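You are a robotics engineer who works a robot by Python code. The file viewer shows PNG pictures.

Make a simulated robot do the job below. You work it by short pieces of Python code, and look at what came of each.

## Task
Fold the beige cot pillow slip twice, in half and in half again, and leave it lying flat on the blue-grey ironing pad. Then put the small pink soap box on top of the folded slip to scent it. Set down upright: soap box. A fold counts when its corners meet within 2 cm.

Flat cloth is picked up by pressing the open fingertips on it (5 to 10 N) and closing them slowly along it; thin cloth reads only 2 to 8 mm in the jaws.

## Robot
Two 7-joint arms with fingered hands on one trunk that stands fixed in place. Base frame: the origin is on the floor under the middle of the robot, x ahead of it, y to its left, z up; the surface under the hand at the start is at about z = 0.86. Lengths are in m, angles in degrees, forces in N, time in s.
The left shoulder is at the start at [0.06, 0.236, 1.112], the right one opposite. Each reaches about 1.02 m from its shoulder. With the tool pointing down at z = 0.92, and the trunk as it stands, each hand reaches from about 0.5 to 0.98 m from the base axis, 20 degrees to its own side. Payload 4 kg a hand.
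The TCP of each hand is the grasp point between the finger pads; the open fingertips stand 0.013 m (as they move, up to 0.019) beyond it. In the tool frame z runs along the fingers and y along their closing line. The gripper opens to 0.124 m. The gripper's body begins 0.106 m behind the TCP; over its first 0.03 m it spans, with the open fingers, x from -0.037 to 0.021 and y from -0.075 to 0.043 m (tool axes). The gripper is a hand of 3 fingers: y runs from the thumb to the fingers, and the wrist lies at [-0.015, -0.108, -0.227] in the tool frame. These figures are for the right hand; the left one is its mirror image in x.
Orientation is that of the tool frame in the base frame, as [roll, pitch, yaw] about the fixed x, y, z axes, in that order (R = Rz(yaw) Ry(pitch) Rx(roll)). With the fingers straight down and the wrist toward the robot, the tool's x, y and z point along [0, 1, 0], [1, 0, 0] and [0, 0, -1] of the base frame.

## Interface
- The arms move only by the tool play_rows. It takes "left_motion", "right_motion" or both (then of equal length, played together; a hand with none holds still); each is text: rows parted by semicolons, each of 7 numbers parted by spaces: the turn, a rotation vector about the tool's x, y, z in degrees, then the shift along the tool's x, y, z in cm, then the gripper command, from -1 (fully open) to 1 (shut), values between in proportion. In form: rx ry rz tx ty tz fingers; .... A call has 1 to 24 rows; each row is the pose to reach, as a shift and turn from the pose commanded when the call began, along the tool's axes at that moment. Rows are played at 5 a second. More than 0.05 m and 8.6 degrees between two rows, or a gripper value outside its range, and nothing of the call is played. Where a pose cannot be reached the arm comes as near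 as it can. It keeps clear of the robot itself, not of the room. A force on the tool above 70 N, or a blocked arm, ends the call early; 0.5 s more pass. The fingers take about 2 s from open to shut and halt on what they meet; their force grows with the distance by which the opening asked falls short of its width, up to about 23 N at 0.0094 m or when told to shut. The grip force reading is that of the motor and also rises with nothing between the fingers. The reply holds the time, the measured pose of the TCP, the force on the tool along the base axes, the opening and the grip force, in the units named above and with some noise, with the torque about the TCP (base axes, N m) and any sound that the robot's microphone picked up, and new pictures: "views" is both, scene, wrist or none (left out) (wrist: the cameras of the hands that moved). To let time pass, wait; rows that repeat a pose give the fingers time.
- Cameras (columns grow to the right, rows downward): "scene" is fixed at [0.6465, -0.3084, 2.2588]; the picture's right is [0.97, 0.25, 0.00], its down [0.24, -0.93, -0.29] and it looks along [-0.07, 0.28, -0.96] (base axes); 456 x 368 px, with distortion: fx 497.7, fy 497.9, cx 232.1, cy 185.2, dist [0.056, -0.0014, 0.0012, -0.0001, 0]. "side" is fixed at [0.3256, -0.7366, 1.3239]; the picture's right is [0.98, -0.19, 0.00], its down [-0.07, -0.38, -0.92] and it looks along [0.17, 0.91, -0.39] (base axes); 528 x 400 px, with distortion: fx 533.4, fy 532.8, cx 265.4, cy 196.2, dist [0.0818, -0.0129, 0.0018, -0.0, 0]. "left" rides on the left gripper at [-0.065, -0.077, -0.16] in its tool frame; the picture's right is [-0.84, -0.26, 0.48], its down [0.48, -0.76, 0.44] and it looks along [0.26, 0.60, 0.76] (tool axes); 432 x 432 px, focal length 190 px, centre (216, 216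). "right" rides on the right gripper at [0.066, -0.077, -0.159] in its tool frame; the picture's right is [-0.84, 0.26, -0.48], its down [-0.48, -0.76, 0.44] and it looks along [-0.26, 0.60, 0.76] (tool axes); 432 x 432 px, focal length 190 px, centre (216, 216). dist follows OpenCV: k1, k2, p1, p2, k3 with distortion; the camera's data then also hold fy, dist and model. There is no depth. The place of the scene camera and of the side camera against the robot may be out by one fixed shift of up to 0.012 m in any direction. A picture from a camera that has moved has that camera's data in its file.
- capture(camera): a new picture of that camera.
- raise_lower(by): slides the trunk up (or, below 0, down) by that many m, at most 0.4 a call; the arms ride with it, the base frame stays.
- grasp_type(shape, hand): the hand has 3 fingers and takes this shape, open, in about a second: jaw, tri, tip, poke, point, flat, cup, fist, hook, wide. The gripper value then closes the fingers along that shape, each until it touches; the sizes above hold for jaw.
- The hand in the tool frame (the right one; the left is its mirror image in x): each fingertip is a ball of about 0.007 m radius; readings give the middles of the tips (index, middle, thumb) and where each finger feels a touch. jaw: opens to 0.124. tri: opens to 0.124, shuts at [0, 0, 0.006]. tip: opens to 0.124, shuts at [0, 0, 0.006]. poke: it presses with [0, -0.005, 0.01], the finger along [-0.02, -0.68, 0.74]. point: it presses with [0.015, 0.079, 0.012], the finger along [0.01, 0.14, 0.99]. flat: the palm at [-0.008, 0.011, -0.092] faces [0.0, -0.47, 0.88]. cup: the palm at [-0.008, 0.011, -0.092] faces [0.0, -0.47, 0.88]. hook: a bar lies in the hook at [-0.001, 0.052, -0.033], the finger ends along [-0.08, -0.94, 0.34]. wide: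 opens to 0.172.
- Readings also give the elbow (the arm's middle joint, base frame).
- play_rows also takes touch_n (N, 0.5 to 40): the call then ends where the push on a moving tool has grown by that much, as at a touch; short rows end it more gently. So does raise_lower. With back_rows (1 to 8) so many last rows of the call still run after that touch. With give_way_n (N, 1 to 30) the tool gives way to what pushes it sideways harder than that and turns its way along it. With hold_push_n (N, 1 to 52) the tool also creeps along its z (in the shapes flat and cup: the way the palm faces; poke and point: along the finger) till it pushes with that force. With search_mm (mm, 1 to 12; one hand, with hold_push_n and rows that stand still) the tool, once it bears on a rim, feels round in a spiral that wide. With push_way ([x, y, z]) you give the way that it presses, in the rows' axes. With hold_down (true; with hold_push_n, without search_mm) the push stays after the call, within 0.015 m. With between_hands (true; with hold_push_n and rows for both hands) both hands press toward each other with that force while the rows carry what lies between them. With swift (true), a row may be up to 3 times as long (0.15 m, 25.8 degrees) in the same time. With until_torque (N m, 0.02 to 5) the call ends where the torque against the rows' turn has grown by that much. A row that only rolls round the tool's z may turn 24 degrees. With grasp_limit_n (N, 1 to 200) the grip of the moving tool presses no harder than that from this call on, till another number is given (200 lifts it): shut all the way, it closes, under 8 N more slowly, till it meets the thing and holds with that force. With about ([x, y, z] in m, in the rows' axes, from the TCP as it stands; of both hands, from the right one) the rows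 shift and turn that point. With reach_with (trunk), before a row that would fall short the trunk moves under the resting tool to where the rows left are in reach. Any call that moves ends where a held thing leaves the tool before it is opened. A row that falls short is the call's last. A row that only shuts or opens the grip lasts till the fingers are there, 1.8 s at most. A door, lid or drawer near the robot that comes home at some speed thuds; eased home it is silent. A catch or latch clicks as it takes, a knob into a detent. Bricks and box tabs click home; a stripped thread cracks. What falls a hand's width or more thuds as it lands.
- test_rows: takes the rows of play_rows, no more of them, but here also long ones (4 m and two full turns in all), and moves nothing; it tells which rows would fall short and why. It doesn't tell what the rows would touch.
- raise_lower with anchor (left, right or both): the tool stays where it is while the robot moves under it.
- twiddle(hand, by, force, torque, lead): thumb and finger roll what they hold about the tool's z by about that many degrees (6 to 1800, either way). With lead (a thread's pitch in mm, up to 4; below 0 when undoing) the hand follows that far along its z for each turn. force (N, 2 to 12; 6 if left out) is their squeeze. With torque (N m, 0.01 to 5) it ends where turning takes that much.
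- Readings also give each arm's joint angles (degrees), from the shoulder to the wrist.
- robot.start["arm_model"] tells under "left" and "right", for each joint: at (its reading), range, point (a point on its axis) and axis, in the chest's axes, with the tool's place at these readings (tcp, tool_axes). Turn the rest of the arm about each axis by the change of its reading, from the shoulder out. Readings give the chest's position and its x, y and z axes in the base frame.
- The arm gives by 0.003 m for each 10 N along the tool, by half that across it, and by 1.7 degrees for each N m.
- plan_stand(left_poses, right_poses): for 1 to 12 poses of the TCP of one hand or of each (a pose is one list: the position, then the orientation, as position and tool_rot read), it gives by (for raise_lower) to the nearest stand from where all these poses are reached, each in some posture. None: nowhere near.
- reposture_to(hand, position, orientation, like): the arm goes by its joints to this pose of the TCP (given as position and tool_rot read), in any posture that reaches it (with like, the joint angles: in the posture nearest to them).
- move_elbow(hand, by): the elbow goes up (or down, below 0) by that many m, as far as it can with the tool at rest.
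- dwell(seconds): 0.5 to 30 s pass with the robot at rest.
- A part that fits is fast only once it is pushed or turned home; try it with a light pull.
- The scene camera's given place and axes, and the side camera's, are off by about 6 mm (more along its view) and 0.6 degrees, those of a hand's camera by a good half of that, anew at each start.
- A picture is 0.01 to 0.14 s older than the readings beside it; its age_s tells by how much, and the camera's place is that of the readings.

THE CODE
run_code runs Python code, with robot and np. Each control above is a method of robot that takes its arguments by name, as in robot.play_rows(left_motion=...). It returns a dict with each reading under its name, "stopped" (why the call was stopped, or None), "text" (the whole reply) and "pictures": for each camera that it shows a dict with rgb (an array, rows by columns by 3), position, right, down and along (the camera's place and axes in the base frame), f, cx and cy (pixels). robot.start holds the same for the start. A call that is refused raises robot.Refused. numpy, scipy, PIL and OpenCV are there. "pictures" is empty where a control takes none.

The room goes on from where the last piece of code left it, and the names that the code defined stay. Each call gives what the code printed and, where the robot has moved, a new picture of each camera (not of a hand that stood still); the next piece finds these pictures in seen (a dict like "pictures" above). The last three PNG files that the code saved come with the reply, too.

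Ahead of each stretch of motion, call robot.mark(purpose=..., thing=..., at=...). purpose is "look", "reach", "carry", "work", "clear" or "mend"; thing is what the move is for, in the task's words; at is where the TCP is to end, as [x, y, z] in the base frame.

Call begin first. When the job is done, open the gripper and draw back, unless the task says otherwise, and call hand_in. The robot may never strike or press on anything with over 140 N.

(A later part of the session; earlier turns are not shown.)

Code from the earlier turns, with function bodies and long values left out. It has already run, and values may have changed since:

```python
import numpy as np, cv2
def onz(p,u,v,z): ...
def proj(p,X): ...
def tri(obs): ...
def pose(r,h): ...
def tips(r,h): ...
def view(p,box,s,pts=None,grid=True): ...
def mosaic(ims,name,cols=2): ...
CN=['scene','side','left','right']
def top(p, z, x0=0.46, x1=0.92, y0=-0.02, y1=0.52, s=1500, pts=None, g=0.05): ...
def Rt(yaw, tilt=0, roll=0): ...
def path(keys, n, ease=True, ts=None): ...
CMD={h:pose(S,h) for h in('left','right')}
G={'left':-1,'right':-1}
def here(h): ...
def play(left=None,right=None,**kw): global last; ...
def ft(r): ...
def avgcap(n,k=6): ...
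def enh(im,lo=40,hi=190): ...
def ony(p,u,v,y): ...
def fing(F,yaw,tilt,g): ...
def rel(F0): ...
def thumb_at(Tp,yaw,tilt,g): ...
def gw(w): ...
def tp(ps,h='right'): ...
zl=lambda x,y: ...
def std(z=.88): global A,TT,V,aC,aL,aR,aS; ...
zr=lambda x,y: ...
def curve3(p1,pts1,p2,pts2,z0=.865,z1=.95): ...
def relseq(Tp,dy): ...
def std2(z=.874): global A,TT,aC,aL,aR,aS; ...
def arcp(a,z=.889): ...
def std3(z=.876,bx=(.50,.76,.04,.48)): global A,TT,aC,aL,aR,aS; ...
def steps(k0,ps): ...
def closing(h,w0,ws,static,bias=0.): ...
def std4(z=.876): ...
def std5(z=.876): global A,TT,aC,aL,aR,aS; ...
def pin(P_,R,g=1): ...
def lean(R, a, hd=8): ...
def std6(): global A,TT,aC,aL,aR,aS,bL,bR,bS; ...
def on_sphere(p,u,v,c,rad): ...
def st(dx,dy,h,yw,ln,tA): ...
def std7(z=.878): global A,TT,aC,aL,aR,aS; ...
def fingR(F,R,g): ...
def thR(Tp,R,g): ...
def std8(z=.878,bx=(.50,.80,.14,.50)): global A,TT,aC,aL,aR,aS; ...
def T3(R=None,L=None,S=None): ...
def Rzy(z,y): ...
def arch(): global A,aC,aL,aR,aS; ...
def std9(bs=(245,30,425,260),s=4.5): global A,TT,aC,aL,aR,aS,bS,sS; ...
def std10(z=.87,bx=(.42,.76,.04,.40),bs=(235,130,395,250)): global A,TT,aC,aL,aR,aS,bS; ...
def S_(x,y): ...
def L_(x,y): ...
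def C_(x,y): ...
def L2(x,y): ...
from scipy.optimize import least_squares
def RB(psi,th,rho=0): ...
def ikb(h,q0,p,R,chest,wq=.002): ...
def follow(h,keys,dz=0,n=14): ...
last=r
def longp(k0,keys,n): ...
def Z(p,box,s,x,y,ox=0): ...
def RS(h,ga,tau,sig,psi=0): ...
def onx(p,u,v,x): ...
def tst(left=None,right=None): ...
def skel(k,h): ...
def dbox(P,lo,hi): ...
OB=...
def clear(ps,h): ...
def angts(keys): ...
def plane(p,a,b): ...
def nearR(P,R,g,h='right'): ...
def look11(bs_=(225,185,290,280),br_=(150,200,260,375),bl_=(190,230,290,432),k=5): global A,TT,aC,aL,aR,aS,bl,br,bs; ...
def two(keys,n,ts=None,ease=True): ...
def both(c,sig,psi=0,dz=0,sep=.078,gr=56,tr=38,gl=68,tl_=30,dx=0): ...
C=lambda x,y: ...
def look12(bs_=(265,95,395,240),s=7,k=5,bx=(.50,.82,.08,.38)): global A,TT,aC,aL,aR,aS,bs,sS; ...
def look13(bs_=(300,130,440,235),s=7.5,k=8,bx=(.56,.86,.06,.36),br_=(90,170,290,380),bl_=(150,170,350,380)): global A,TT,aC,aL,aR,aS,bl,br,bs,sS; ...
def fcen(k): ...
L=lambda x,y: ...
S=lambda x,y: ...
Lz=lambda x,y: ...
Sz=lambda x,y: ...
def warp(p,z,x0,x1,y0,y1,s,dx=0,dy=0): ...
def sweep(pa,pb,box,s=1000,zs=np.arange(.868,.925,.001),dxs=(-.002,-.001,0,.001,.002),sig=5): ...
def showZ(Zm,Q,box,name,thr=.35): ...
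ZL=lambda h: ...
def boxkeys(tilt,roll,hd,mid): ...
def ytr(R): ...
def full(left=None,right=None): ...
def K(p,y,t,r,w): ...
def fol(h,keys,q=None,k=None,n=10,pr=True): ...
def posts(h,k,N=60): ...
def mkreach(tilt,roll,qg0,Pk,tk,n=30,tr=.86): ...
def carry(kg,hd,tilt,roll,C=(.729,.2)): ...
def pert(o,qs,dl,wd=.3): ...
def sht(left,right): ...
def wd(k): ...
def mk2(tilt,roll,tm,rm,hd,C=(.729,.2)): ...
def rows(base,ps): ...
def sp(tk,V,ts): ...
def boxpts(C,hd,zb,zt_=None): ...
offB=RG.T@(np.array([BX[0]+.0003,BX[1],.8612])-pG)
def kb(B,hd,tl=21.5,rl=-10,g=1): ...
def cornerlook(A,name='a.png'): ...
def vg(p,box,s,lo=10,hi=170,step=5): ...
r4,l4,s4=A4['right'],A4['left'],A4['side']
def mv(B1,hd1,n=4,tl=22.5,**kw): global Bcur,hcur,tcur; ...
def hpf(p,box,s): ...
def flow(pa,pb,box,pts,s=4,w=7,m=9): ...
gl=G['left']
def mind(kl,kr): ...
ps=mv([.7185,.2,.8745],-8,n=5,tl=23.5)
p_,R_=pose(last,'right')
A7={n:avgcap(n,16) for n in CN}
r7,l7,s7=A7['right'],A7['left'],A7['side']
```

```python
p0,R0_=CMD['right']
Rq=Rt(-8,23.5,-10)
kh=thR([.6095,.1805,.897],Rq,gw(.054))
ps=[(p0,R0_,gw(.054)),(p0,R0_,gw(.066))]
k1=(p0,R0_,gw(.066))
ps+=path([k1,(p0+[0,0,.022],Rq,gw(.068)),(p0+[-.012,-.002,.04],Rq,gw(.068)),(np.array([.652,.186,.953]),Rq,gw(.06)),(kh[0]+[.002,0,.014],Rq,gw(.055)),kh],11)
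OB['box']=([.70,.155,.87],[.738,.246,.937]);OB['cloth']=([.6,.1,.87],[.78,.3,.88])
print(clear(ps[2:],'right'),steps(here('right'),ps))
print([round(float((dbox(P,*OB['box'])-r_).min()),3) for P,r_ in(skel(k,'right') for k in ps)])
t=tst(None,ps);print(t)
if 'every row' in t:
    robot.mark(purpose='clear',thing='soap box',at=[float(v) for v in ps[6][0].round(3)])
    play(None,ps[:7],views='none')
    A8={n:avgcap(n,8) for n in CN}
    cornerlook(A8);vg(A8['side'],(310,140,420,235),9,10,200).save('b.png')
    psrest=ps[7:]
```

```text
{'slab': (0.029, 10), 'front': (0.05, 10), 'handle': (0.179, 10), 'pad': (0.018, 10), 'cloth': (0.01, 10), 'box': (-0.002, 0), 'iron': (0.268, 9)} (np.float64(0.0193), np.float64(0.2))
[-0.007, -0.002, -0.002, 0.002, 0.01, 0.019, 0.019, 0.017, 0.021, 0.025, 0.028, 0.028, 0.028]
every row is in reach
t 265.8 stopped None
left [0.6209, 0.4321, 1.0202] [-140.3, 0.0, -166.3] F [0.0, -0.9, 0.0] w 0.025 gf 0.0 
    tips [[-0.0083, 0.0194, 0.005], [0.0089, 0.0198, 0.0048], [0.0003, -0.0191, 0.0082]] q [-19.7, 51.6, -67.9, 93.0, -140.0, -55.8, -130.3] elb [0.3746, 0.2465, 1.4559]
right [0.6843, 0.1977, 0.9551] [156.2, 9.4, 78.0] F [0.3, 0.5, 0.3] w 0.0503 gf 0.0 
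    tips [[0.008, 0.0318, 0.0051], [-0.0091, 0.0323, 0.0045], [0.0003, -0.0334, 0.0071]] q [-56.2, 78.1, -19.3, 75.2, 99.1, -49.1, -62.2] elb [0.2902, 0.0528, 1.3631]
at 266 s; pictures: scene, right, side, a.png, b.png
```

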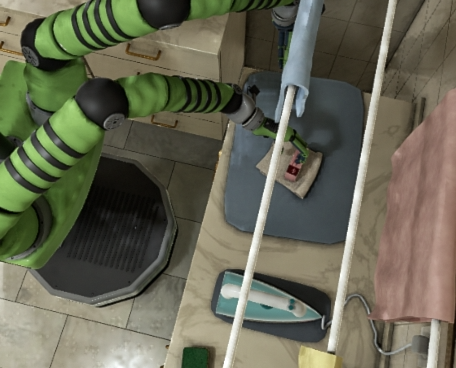

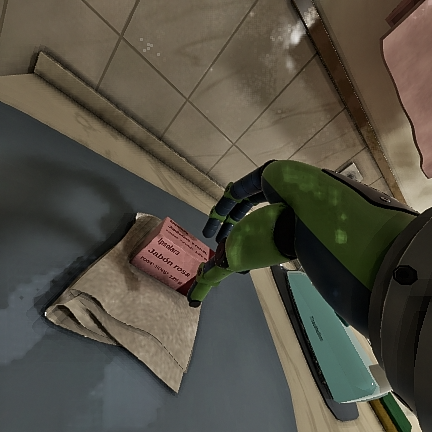

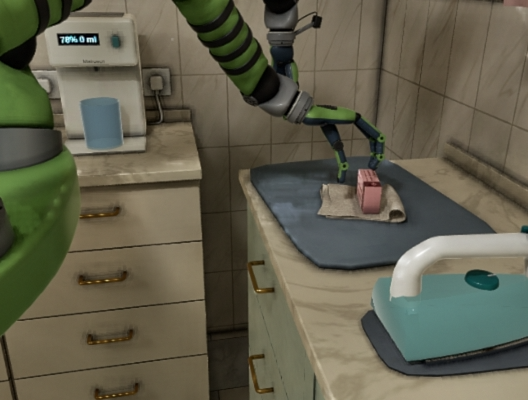

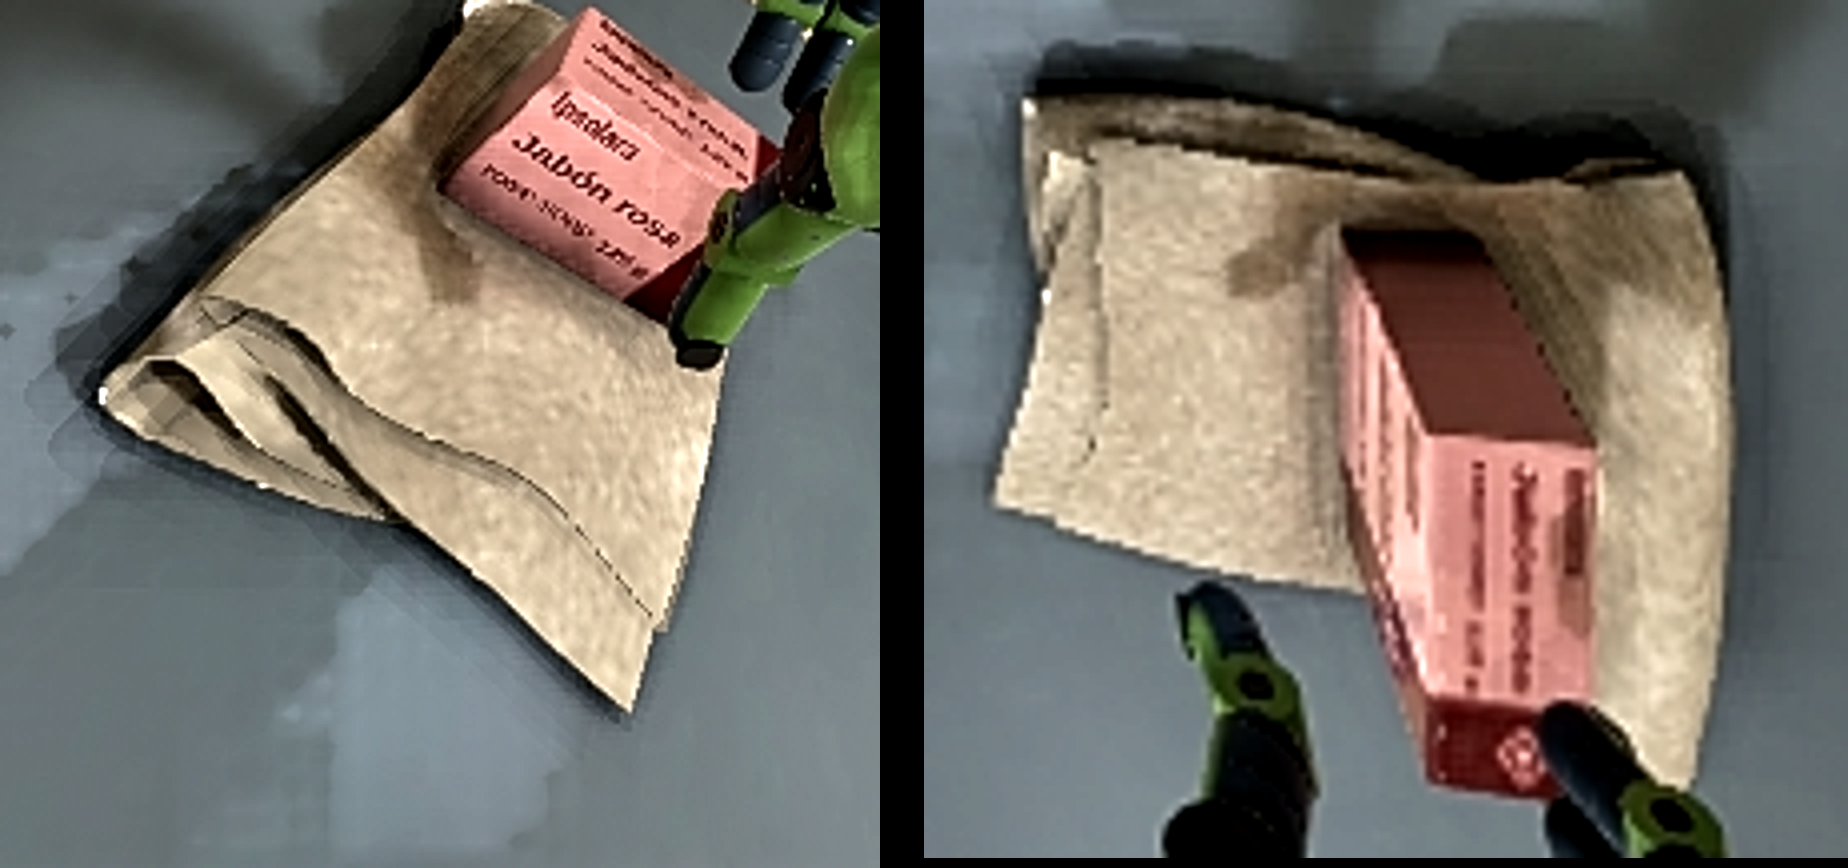

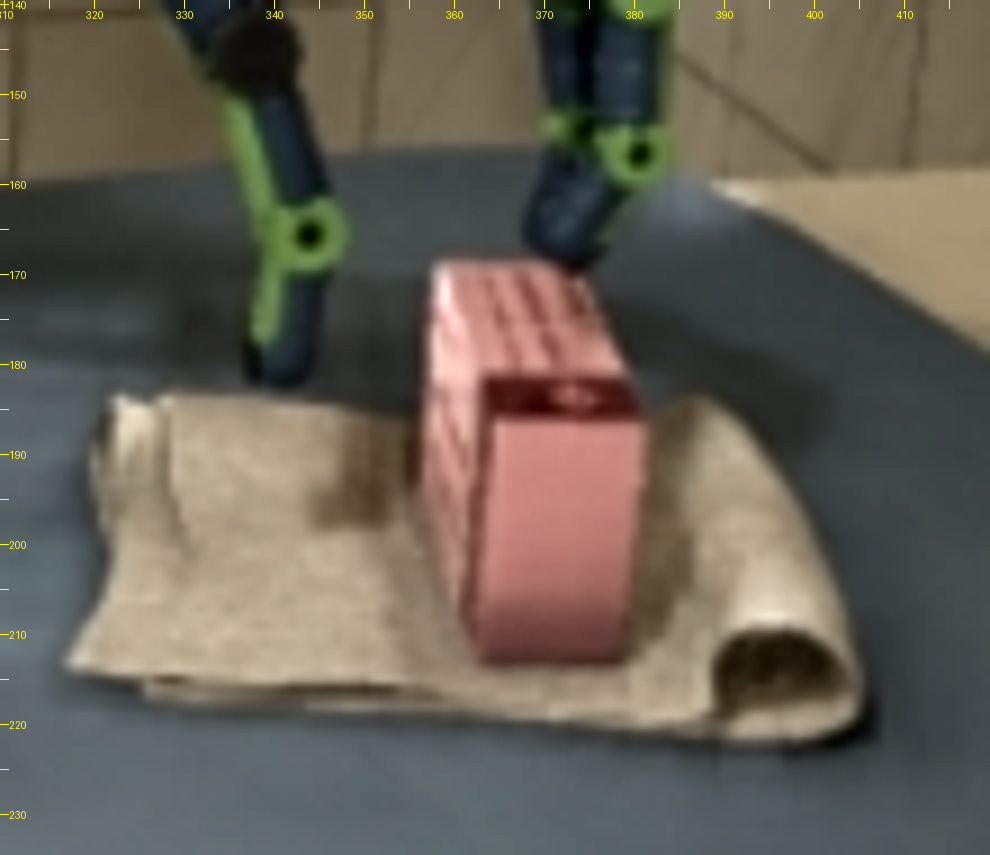

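```python
A8={n:avgcap(n,16) for n in CN}
r8,l8,s8,c8=A8['right'],A8['left'],A8['side'],A8['scene']
mosaic([vg(r8,(160,355,200,400),20,10,170,1),vg(s8,(378,175,412,228),17,10,200,1)],'a.png')
enh(top(c8,.885,.56,.82,.08,.34,3500,None,.02),10,200).save('b.png')
mosaic([vg(r8,(110,200,170,260),14,10,170),vg(l8,(325,300,390,420),7,10,170)],'c.png')
```

```text
at 266 s; pictures: a.png, b.png, c.png
```

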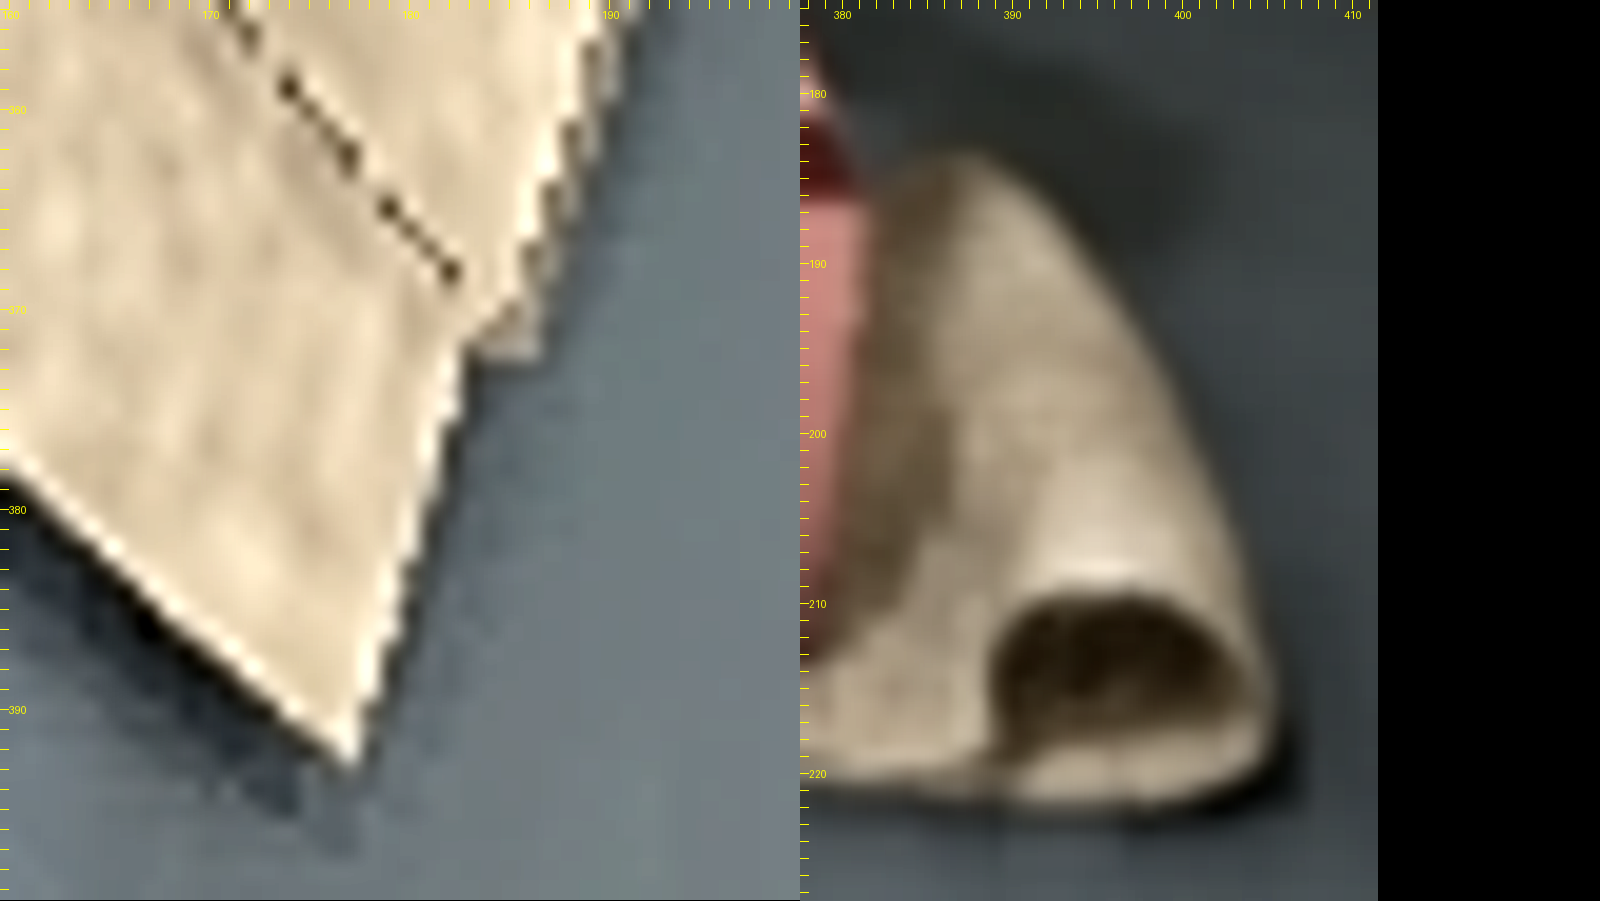

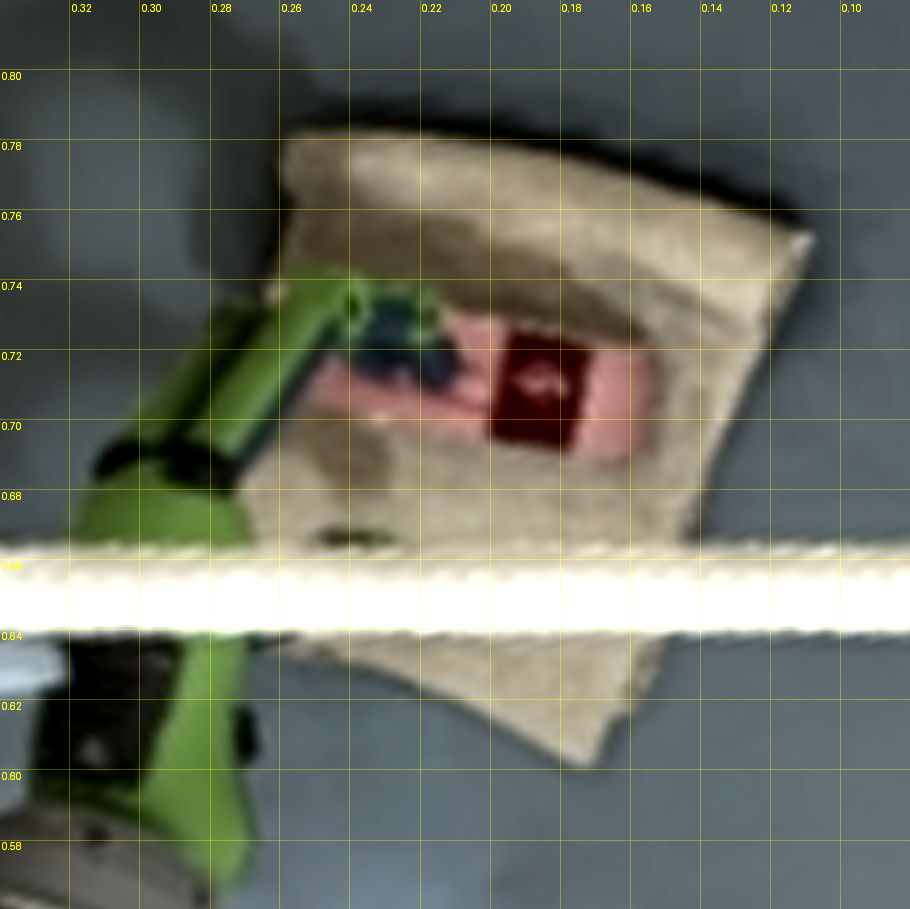

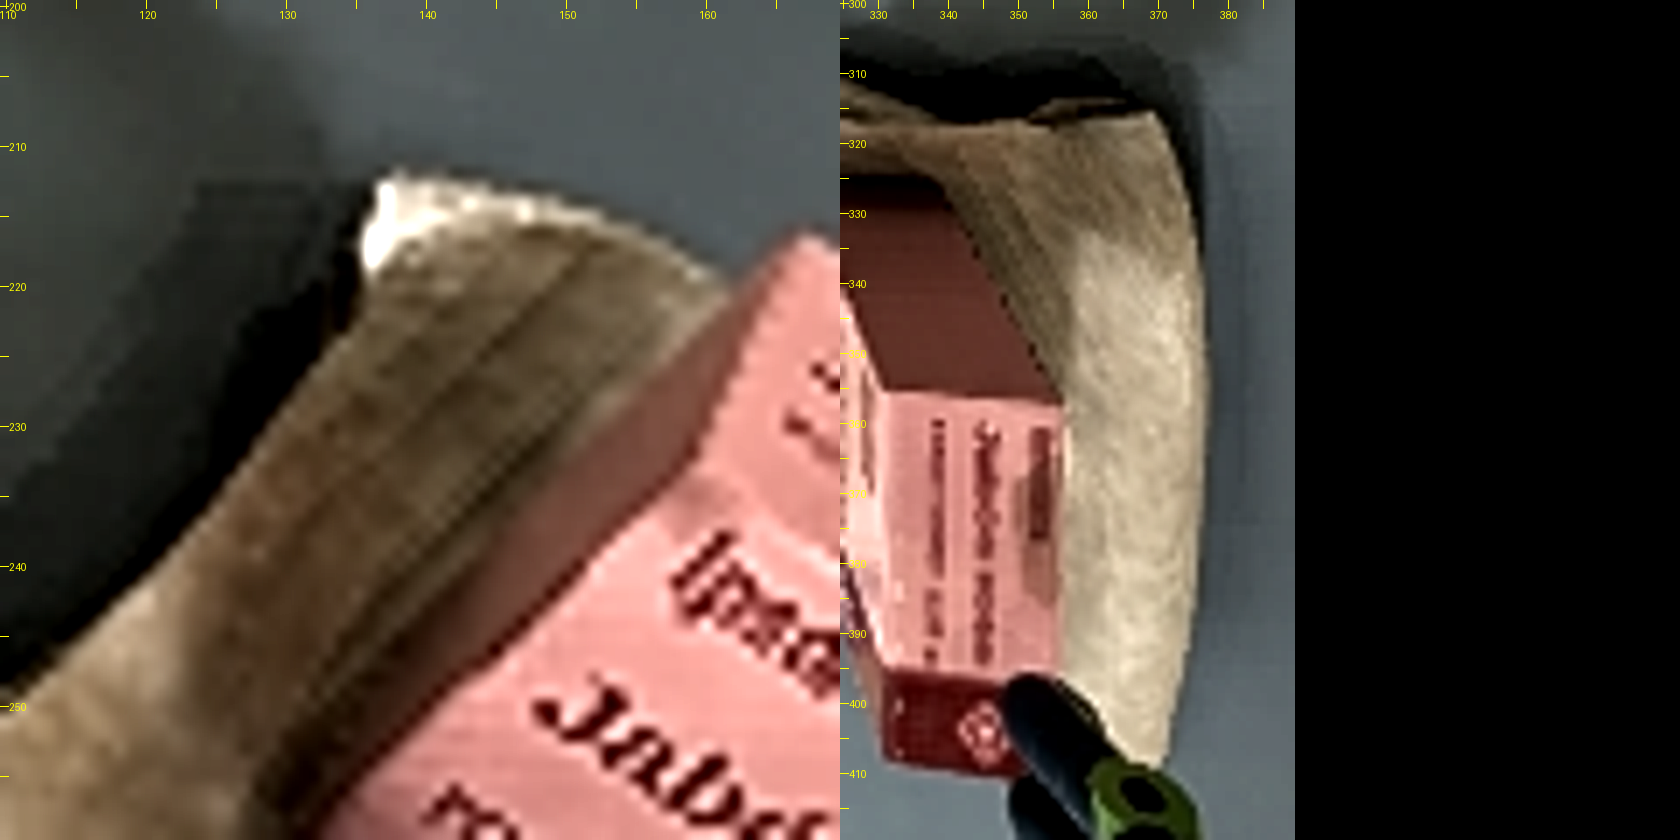

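```python
for zF in(.874,.8757,.877):
    NL=onz(r8,186.4,372.8,.872);FR=onz(r8,177.3,393.2,zF);NR=onz(r8,184.2,370.8,zF+.002);print(zF,NL.round(4),FR.round(4),NR.round(4),(FR-NL).round(4),np.linalg.norm(FR-NL).round(4),np.linalg.norm(FR-NR).round(4))
# joint relative solve
def rel(obs,P0):
    def f(d):
        e=[]
        for p,a,b,zz in obs:
            N=onz(p,*a,.872);e+=list((proj(p,np.array([N+d]))[0]-np.array(b))*zz)
        return e
    s=least_squares(f,[-.013,.012,.003]);return s.x.round(4),np.linalg.norm(s.x).round(4),np.round(s.fun,2)
print(rel([(r8,(186.4,372.8),(177.3,393.2),1),(s8,(325.4,217.4),(316.8,214.1),1)],None))
print('roll top free side',ony(s8,395.5,209.2,.112),'bottom',onz(s8,396,221.9,.871))
print('roll top crease side',tri([(s8,387.3,183.3),(r8,138,212)]),ony(s8,387.3,183.3,.245),ony(s8,387.3,183.3,.235))
print('RC',tri([(l8,279.5,311),(s8,327,183)]),'LC',tri([(l8,269.7,304.5),(s8,319.6,189.5)]))
```

```text
0.874 [0.6166 0.1652 0.872 ] [0.6015 0.1766 0.874 ] [0.617  0.1708 0.876 ] [-0.0151  0.0114  0.002 ] 0.019 0.0166
0.8757 [0.6166 0.1652 0.872 ] [0.6012 0.1778 0.8757] [0.6165 0.1721 0.8777] [-0.0154  0.0126  0.0037] 0.0202 0.0164
0.877 [0.6166 0.1652 0.872 ] [0.601  0.1787 0.877 ] [0.6162 0.1731 0.879 ] [-0.0157  0.0135  0.005 ] 0.0213 0.0163
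(array([-0.0151,  0.0118,  0.0027]), np.float64(0.0194), array([ 0.04, -0.16, -0.5 ,  0.14]))
roll top free side [0.7337 0.112  0.9013] bottom [0.7406 0.1187 0.871 ]
roll top crease side (array([0.7786, 0.26  , 0.8912]), [0.0011, 0.0011]) [0.7725 0.245  0.8985] [0.768  0.235  0.9028]
RC (array([0.653 , 0.2845, 0.8926]), [0.0002, 0.0002]) LC (array([0.6386, 0.2883, 0.877 ]), [0.0006, 0.0006])
at 266 s; pictures: none, as the robot has not moved
```

```python
robot.mark(purpose='mend',thing='pillow slip',at=[float(v) for v in thR([.6095,.1805,.881],Rq,gw(.054))[0].round(3)])
play(None,psrest,views='none')
A9={n:avgcap(n,10) for n in CN}
TT=tips(last,'right');print(TT)
Tm=np.array([TT[2],[TT[2][0],TT[2][1],.875]])
mosaic([enh(view(A9['right'],(150,250,260,360),7,Tm),10,170),enh(view(A9['left'],(245,335,305,395),13,Tm),10,170)],'a.png')
enh(view(A9['side'],(305,180,355,230),16,Tm),10,200).save('b.png')
```

```text
t 267.3 stopped None
left [0.6209, 0.4321, 1.0201] [-140.3, 0.0, -166.3] F [-0.7, -0.5, -0.1] w 0.025 gf 0.1 
    tips [[-0.0083, 0.0194, 0.005], [0.0089, 0.0198, 0.0048], [0.0003, -0.0191, 0.0082]] q [-19.7, 51.6, -67.9, 93.0, -140.0, -55.8, -130.3] elb [0.3746, 0.2465, 1.4559]
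right [0.631, 0.1808, 0.9141] [156.2, 9.4, 78.0] F [-0.7, -0.4, 0.1] w 0.0405 gf 0.0 
    tips [[0.0087, 0.0267, 0.0054], [-0.009, 0.0268, 0.0051], [-0.0002, -0.0275, 0.0081]] q [-60.9, 78.8, -21.1, 85.5, 95.6, -47.9, -49.9] elb [0.266, 0.0707, 1.3689]
[[0.659  0.1846 0.9184]
 [0.6554 0.1676 0.9216]
 [0.6089 0.1822 0.8959]]
at 267 s; pictures: scene, right, side, a.png, b.png
```

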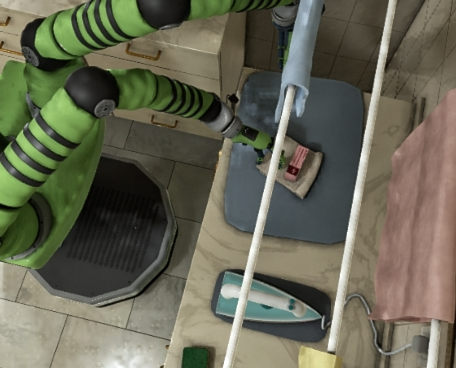

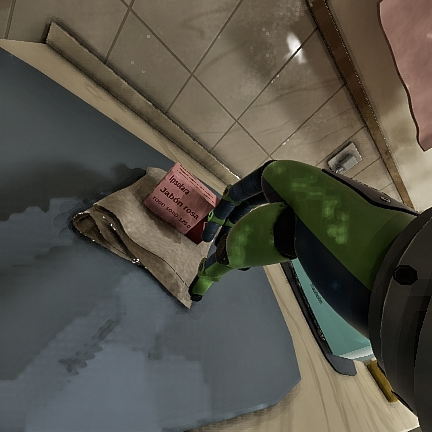

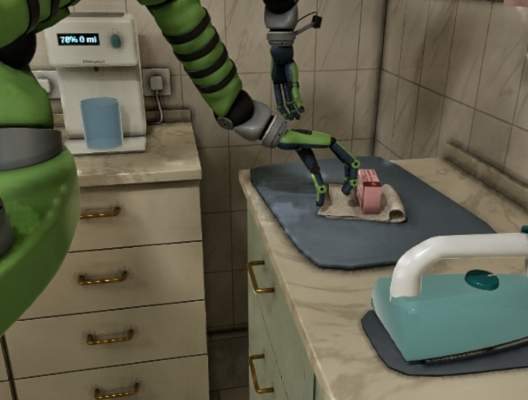

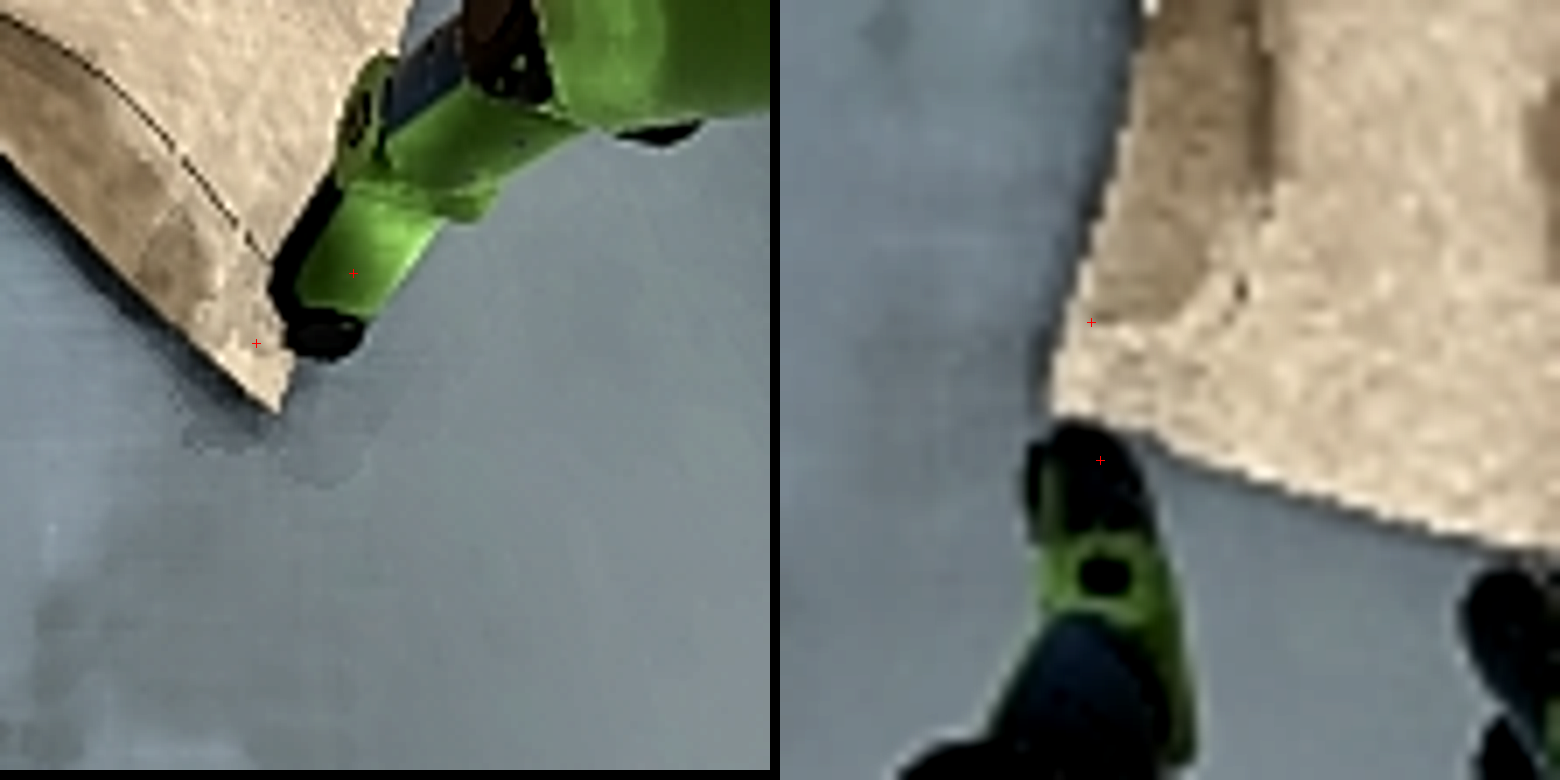

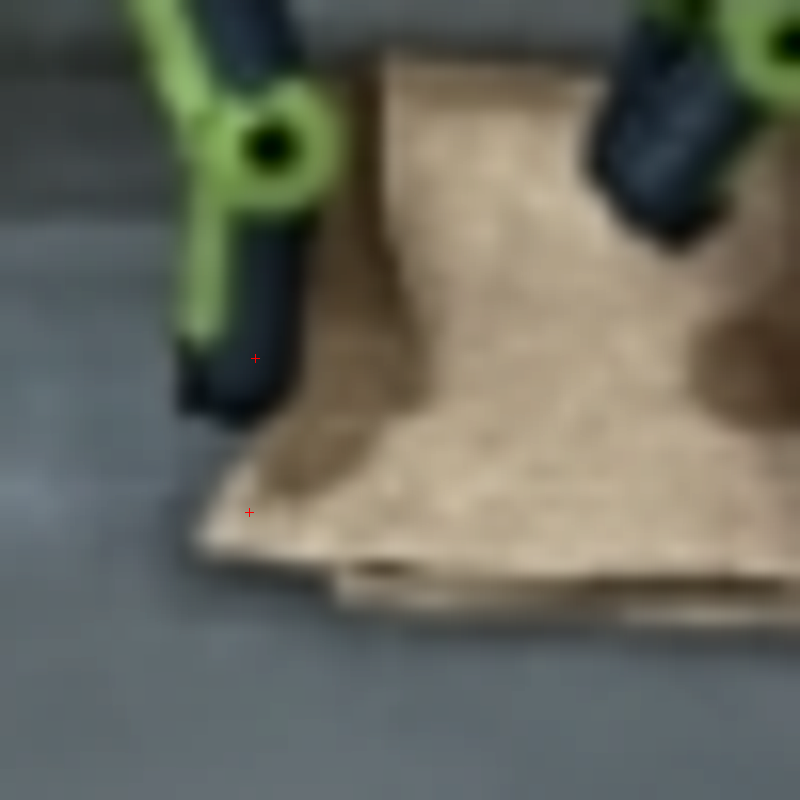

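```python
gq=gw(.054)
ps=[thR([.6128,.1798,.890],Rq,gq),thR([.6135,.1795,.886],Rq,gq),thR([.6135,.1795,.883],Rq,gq),thR([.6135,.1795,.880],Rq,gq),thR([.6135,.1795,.877],Rq,gq)]
play(None,ps,views='none',touch_n=2.5)
A10={n:avgcap(n,10) for n in ('left','right','side')}
TT=tips(last,'right');print(TT,last.get('right_touch'))
mosaic([enh(view(A10['right'],(150,250,260,360),7),10,170),enh(view(A10['left'],(245,335,305,395),13),10,170)],'a.png')
enh(view(A10['side'],(305,180,355,230),16),10,200).save('b.png')
```

```text
t 269.1 stopped stopped in row 5 (right hand): the force on the tool changed by as much as was asked; the commanded pose now lies on the row's line, as far along as the tool got
left [0.6209, 0.4321, 1.0201] [-140.3, 0.0, -166.3] F [0.4, 0.7, 0.6] w 0.025 gf 0.1 
    tips [[-0.0083, 0.0194, 0.005], [0.0089, 0.0198, 0.0048], [0.0003, -0.0191, 0.0082]] q [-19.7, 51.6, -67.9, 92.9, -140.0, -55.8, -130.3] elb [0.3725, 0.2462, 1.4559]
right [0.6345, 0.1785, 0.8983] [156.3, 9.5, 77.9] F [-1.0, -0.3, 1.7] w 0.0403 gf 0.1 
    tips [[0.0087, 0.0267, 0.0054], [-0.009, 0.0268, 0.0051], [-0.0015, -0.028, 0.0081]] q [-60.0, 80.6, -21.0, 84.2, 95.0, -47.6, -49.0] elb [0.2717, 0.0695, 1.3517]
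[[0.6625 0.1822 0.9026]
 [0.6588 0.1652 0.9058]
 [0.6117 0.1787 0.8801]] None
at 269 s; pictures: scene, right, side, a.png, b.png
```

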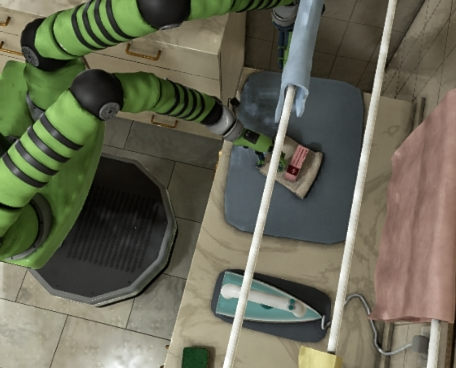

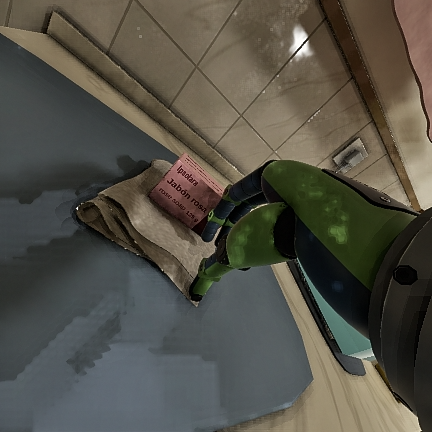

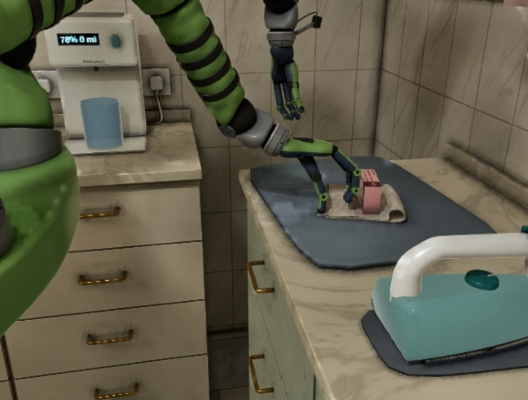

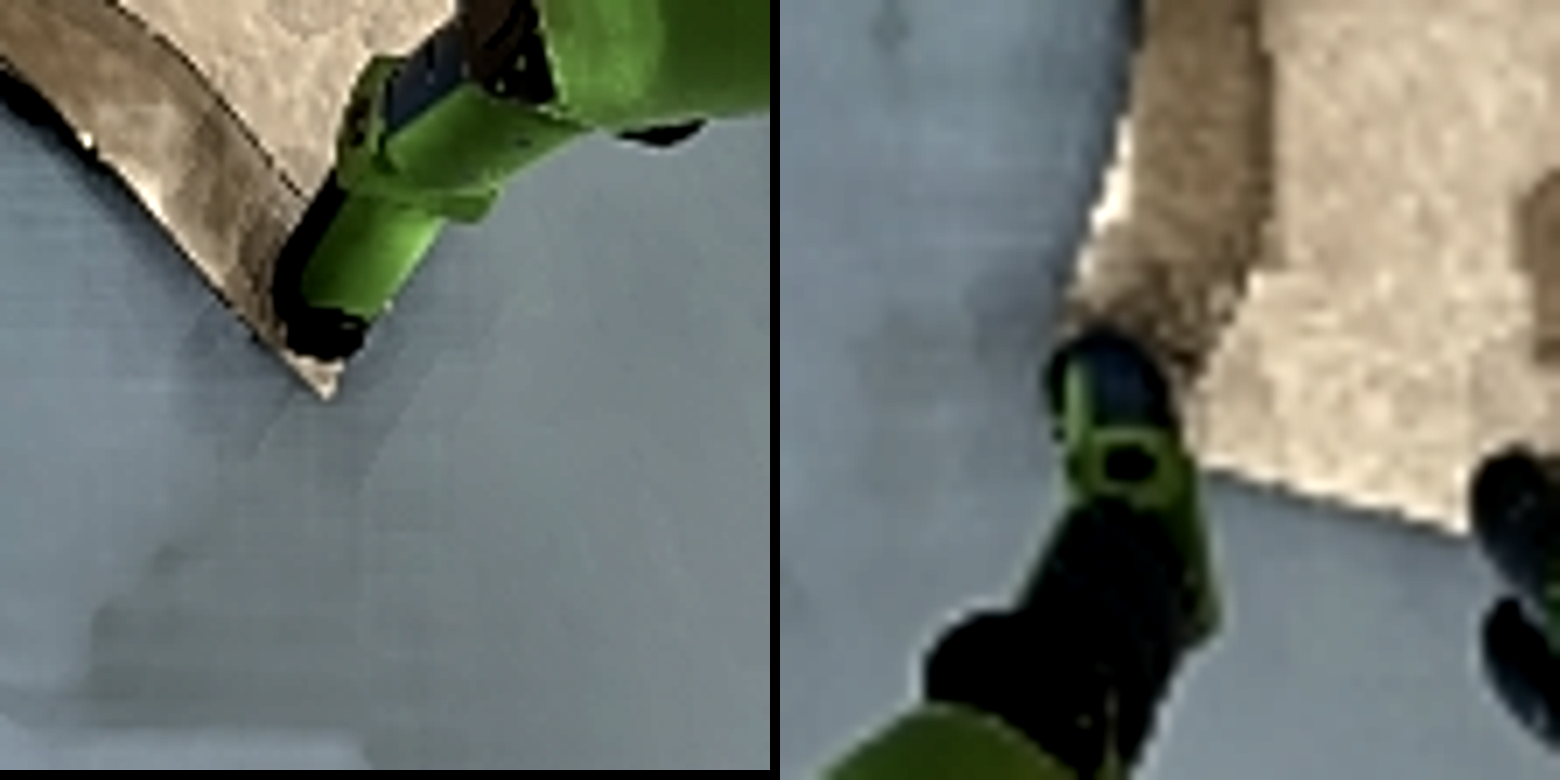

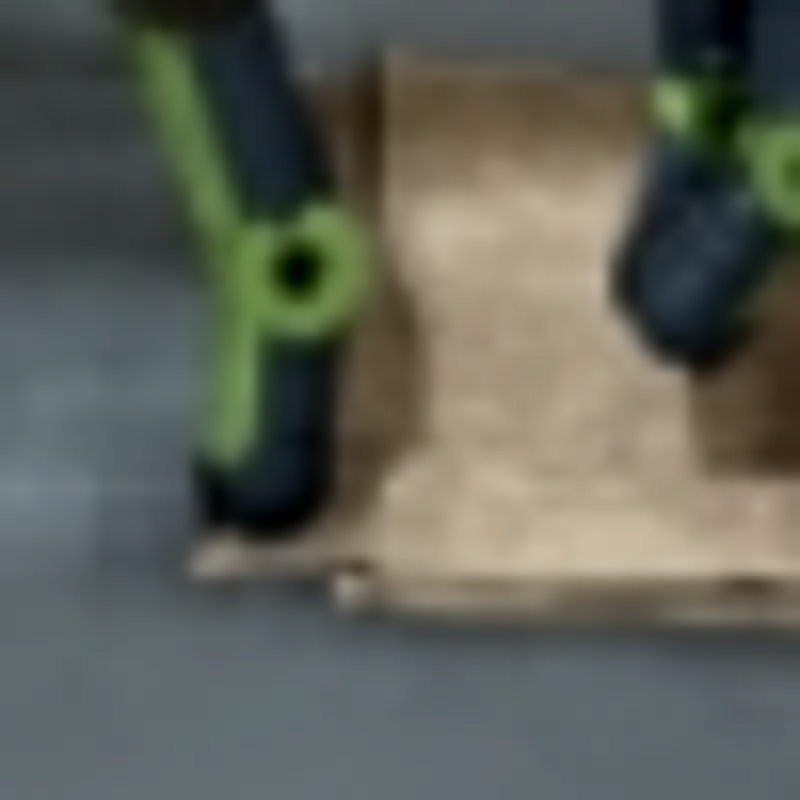

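```python
p0,R0_=CMD['right']
ps=[(p0+np.array([.0055,-.007,-.0008])*t+[0,0,-.0004],R0_,gq) for t in(.25,.5,.75,1)]
play(None,ps,views='none')
A11={n:avgcap(n,10) for n in ('left','right','side')}
TT=tips(last,'right');print(TT,last.get('right_touch'))
mosaic([enh(view(A11['right'],(60,160,260,360),4),10,170),enh(view(A11['left'],(245,295,345,395),8),10,170)],'a.png')
enh(view(A11['side'],(305,170,385,230),14),10,200).save('b.png')
```

```text
t 270.5 stopped None
left [0.6209, 0.432, 1.0201] [-140.3, 0.0, -166.3] F [0.0, 0.0, -0.5] w 0.025 gf 0.1 
    tips [[-0.0083, 0.0194, 0.005], [0.0089, 0.0198, 0.0048], [0.0003, -0.0191, 0.0082]] q [-19.7, 51.7, -67.8, 92.9, -140.0, -55.8, -130.2] elb [0.3725, 0.2462, 1.4559]
right [0.6406, 0.1742, 0.8986] [156.5, 9.2, 78.0] F [-0.9, 1.0, 4.0] w 0.0407 gf 0.1 
    tips [[0.0087, 0.0267, 0.0054], [-0.009, 0.0268, 0.0051], [0.0006, -0.0294, 0.0076]] q [-59.5, 80.4, -21.3, 84.6, 94.3, -47.0, -48.5] elb [0.2726, 0.0668, 1.3545]
[[0.6686 0.178  0.9028]
 [0.665  0.1609 0.906 ]
 [0.6167 0.1768 0.8801]] None
at 270 s; pictures: scene, right, side, a.png, b.png
```

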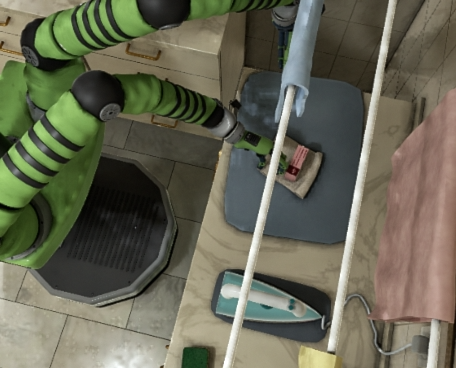

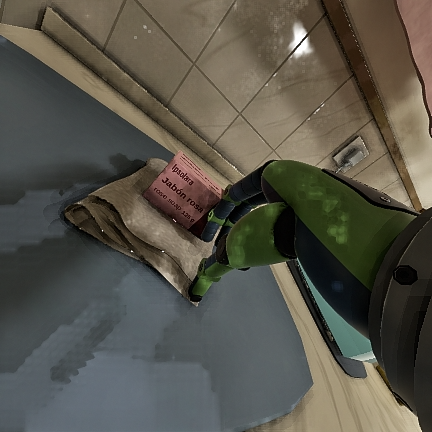

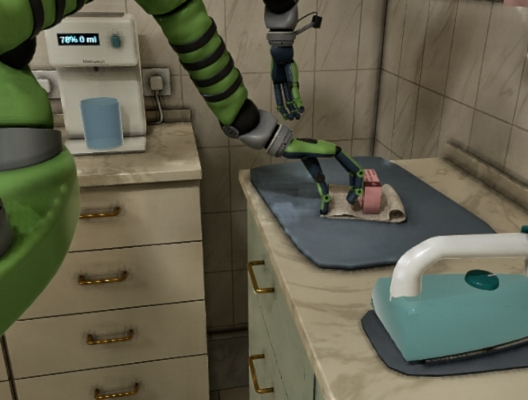

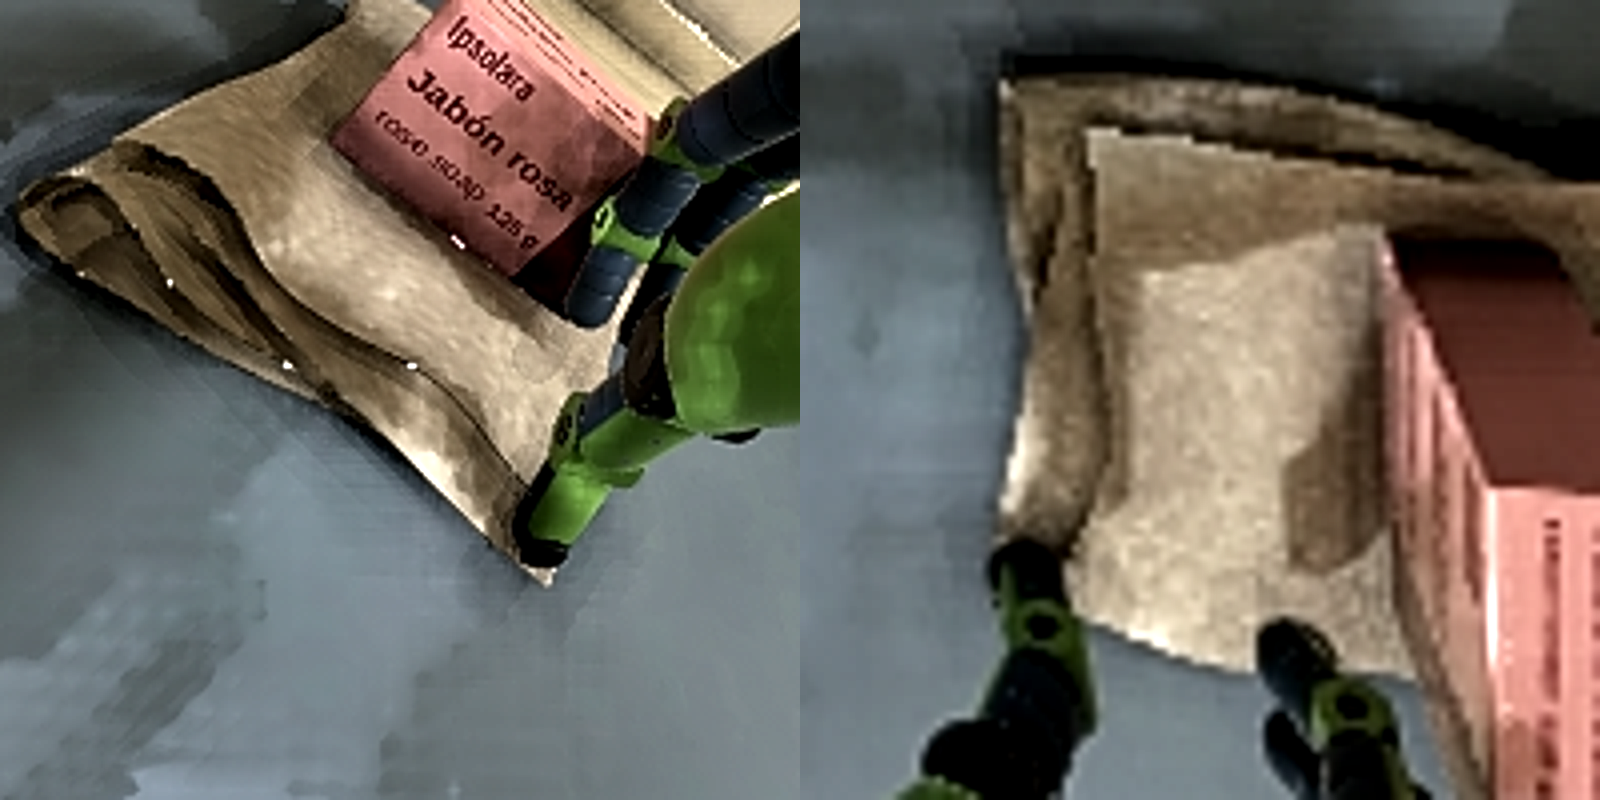

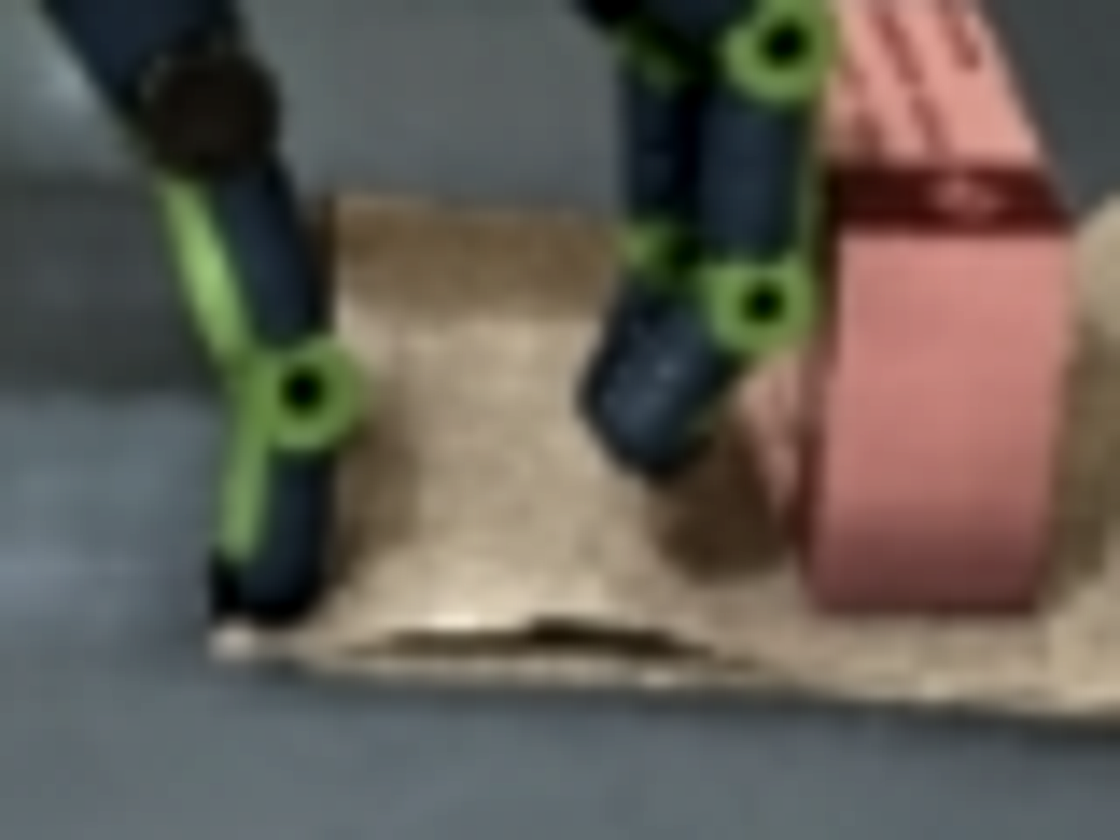

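```python
p0,R0_=CMD['right']
ps=[(p0+d,R0_,gq) for d in np.array([[0,-.0015,.0002],[0,-.003,.0005],[0,-.003,.004],[0,-.003,.012],[-.002,-.004,.026],[-.006,-.007,.042]])]
play(None,ps,views='none')
A12={n:avgcap(n,14) for n in CN}
mosaic([vg(A12['right'],(70,180,220,330),5.5,10,170),vg(A12['left'],(250,295,340,395),8.2,10,170)],'a.png')
vg(A12['side'],(305,160,415,230),12,10,200).save('b.png')
mosaic([enh(top(A12['scene'],.874,.585,.64,.135,.2,12000,None,.01),10,220),enh(top(A8['scene'],.874,.585,.64,.135,.2,12000,None,.01),10,220)],'c.png')
```

```text
t 272.2 stopped None
left [0.6209, 0.4321, 1.0202] [-140.3, -0.1, -166.3] F [-0.4, -0.2, -0.3] w 0.025 gf 0.0 
    tips [[-0.0083, 0.0194, 0.005], [0.0089, 0.0198, 0.0048], [0.0003, -0.0191, 0.0082]] q [-19.7, 51.6, -67.9, 92.9, -140.0, -55.8, -130.3] elb [0.3769, 0.2481, 1.4553]
right [0.6361, 0.1645, 0.9387] [156.2, 9.4, 78.0] F [0.9, -0.3, -0.2] w 0.0399 gf 0.1 
    tips [[0.0087, 0.0267, 0.0054], [-0.009, 0.0268, 0.0051], [-0.0001, -0.0283, 0.0074]] q [-60.5, 75.0, -21.3, 88.9, 94.0, -47.4, -49.9] elb [0.2666, 0.0584, 1.3896]
at 272 s; pictures: scene, right, side, a.png, b.png, c.png
```

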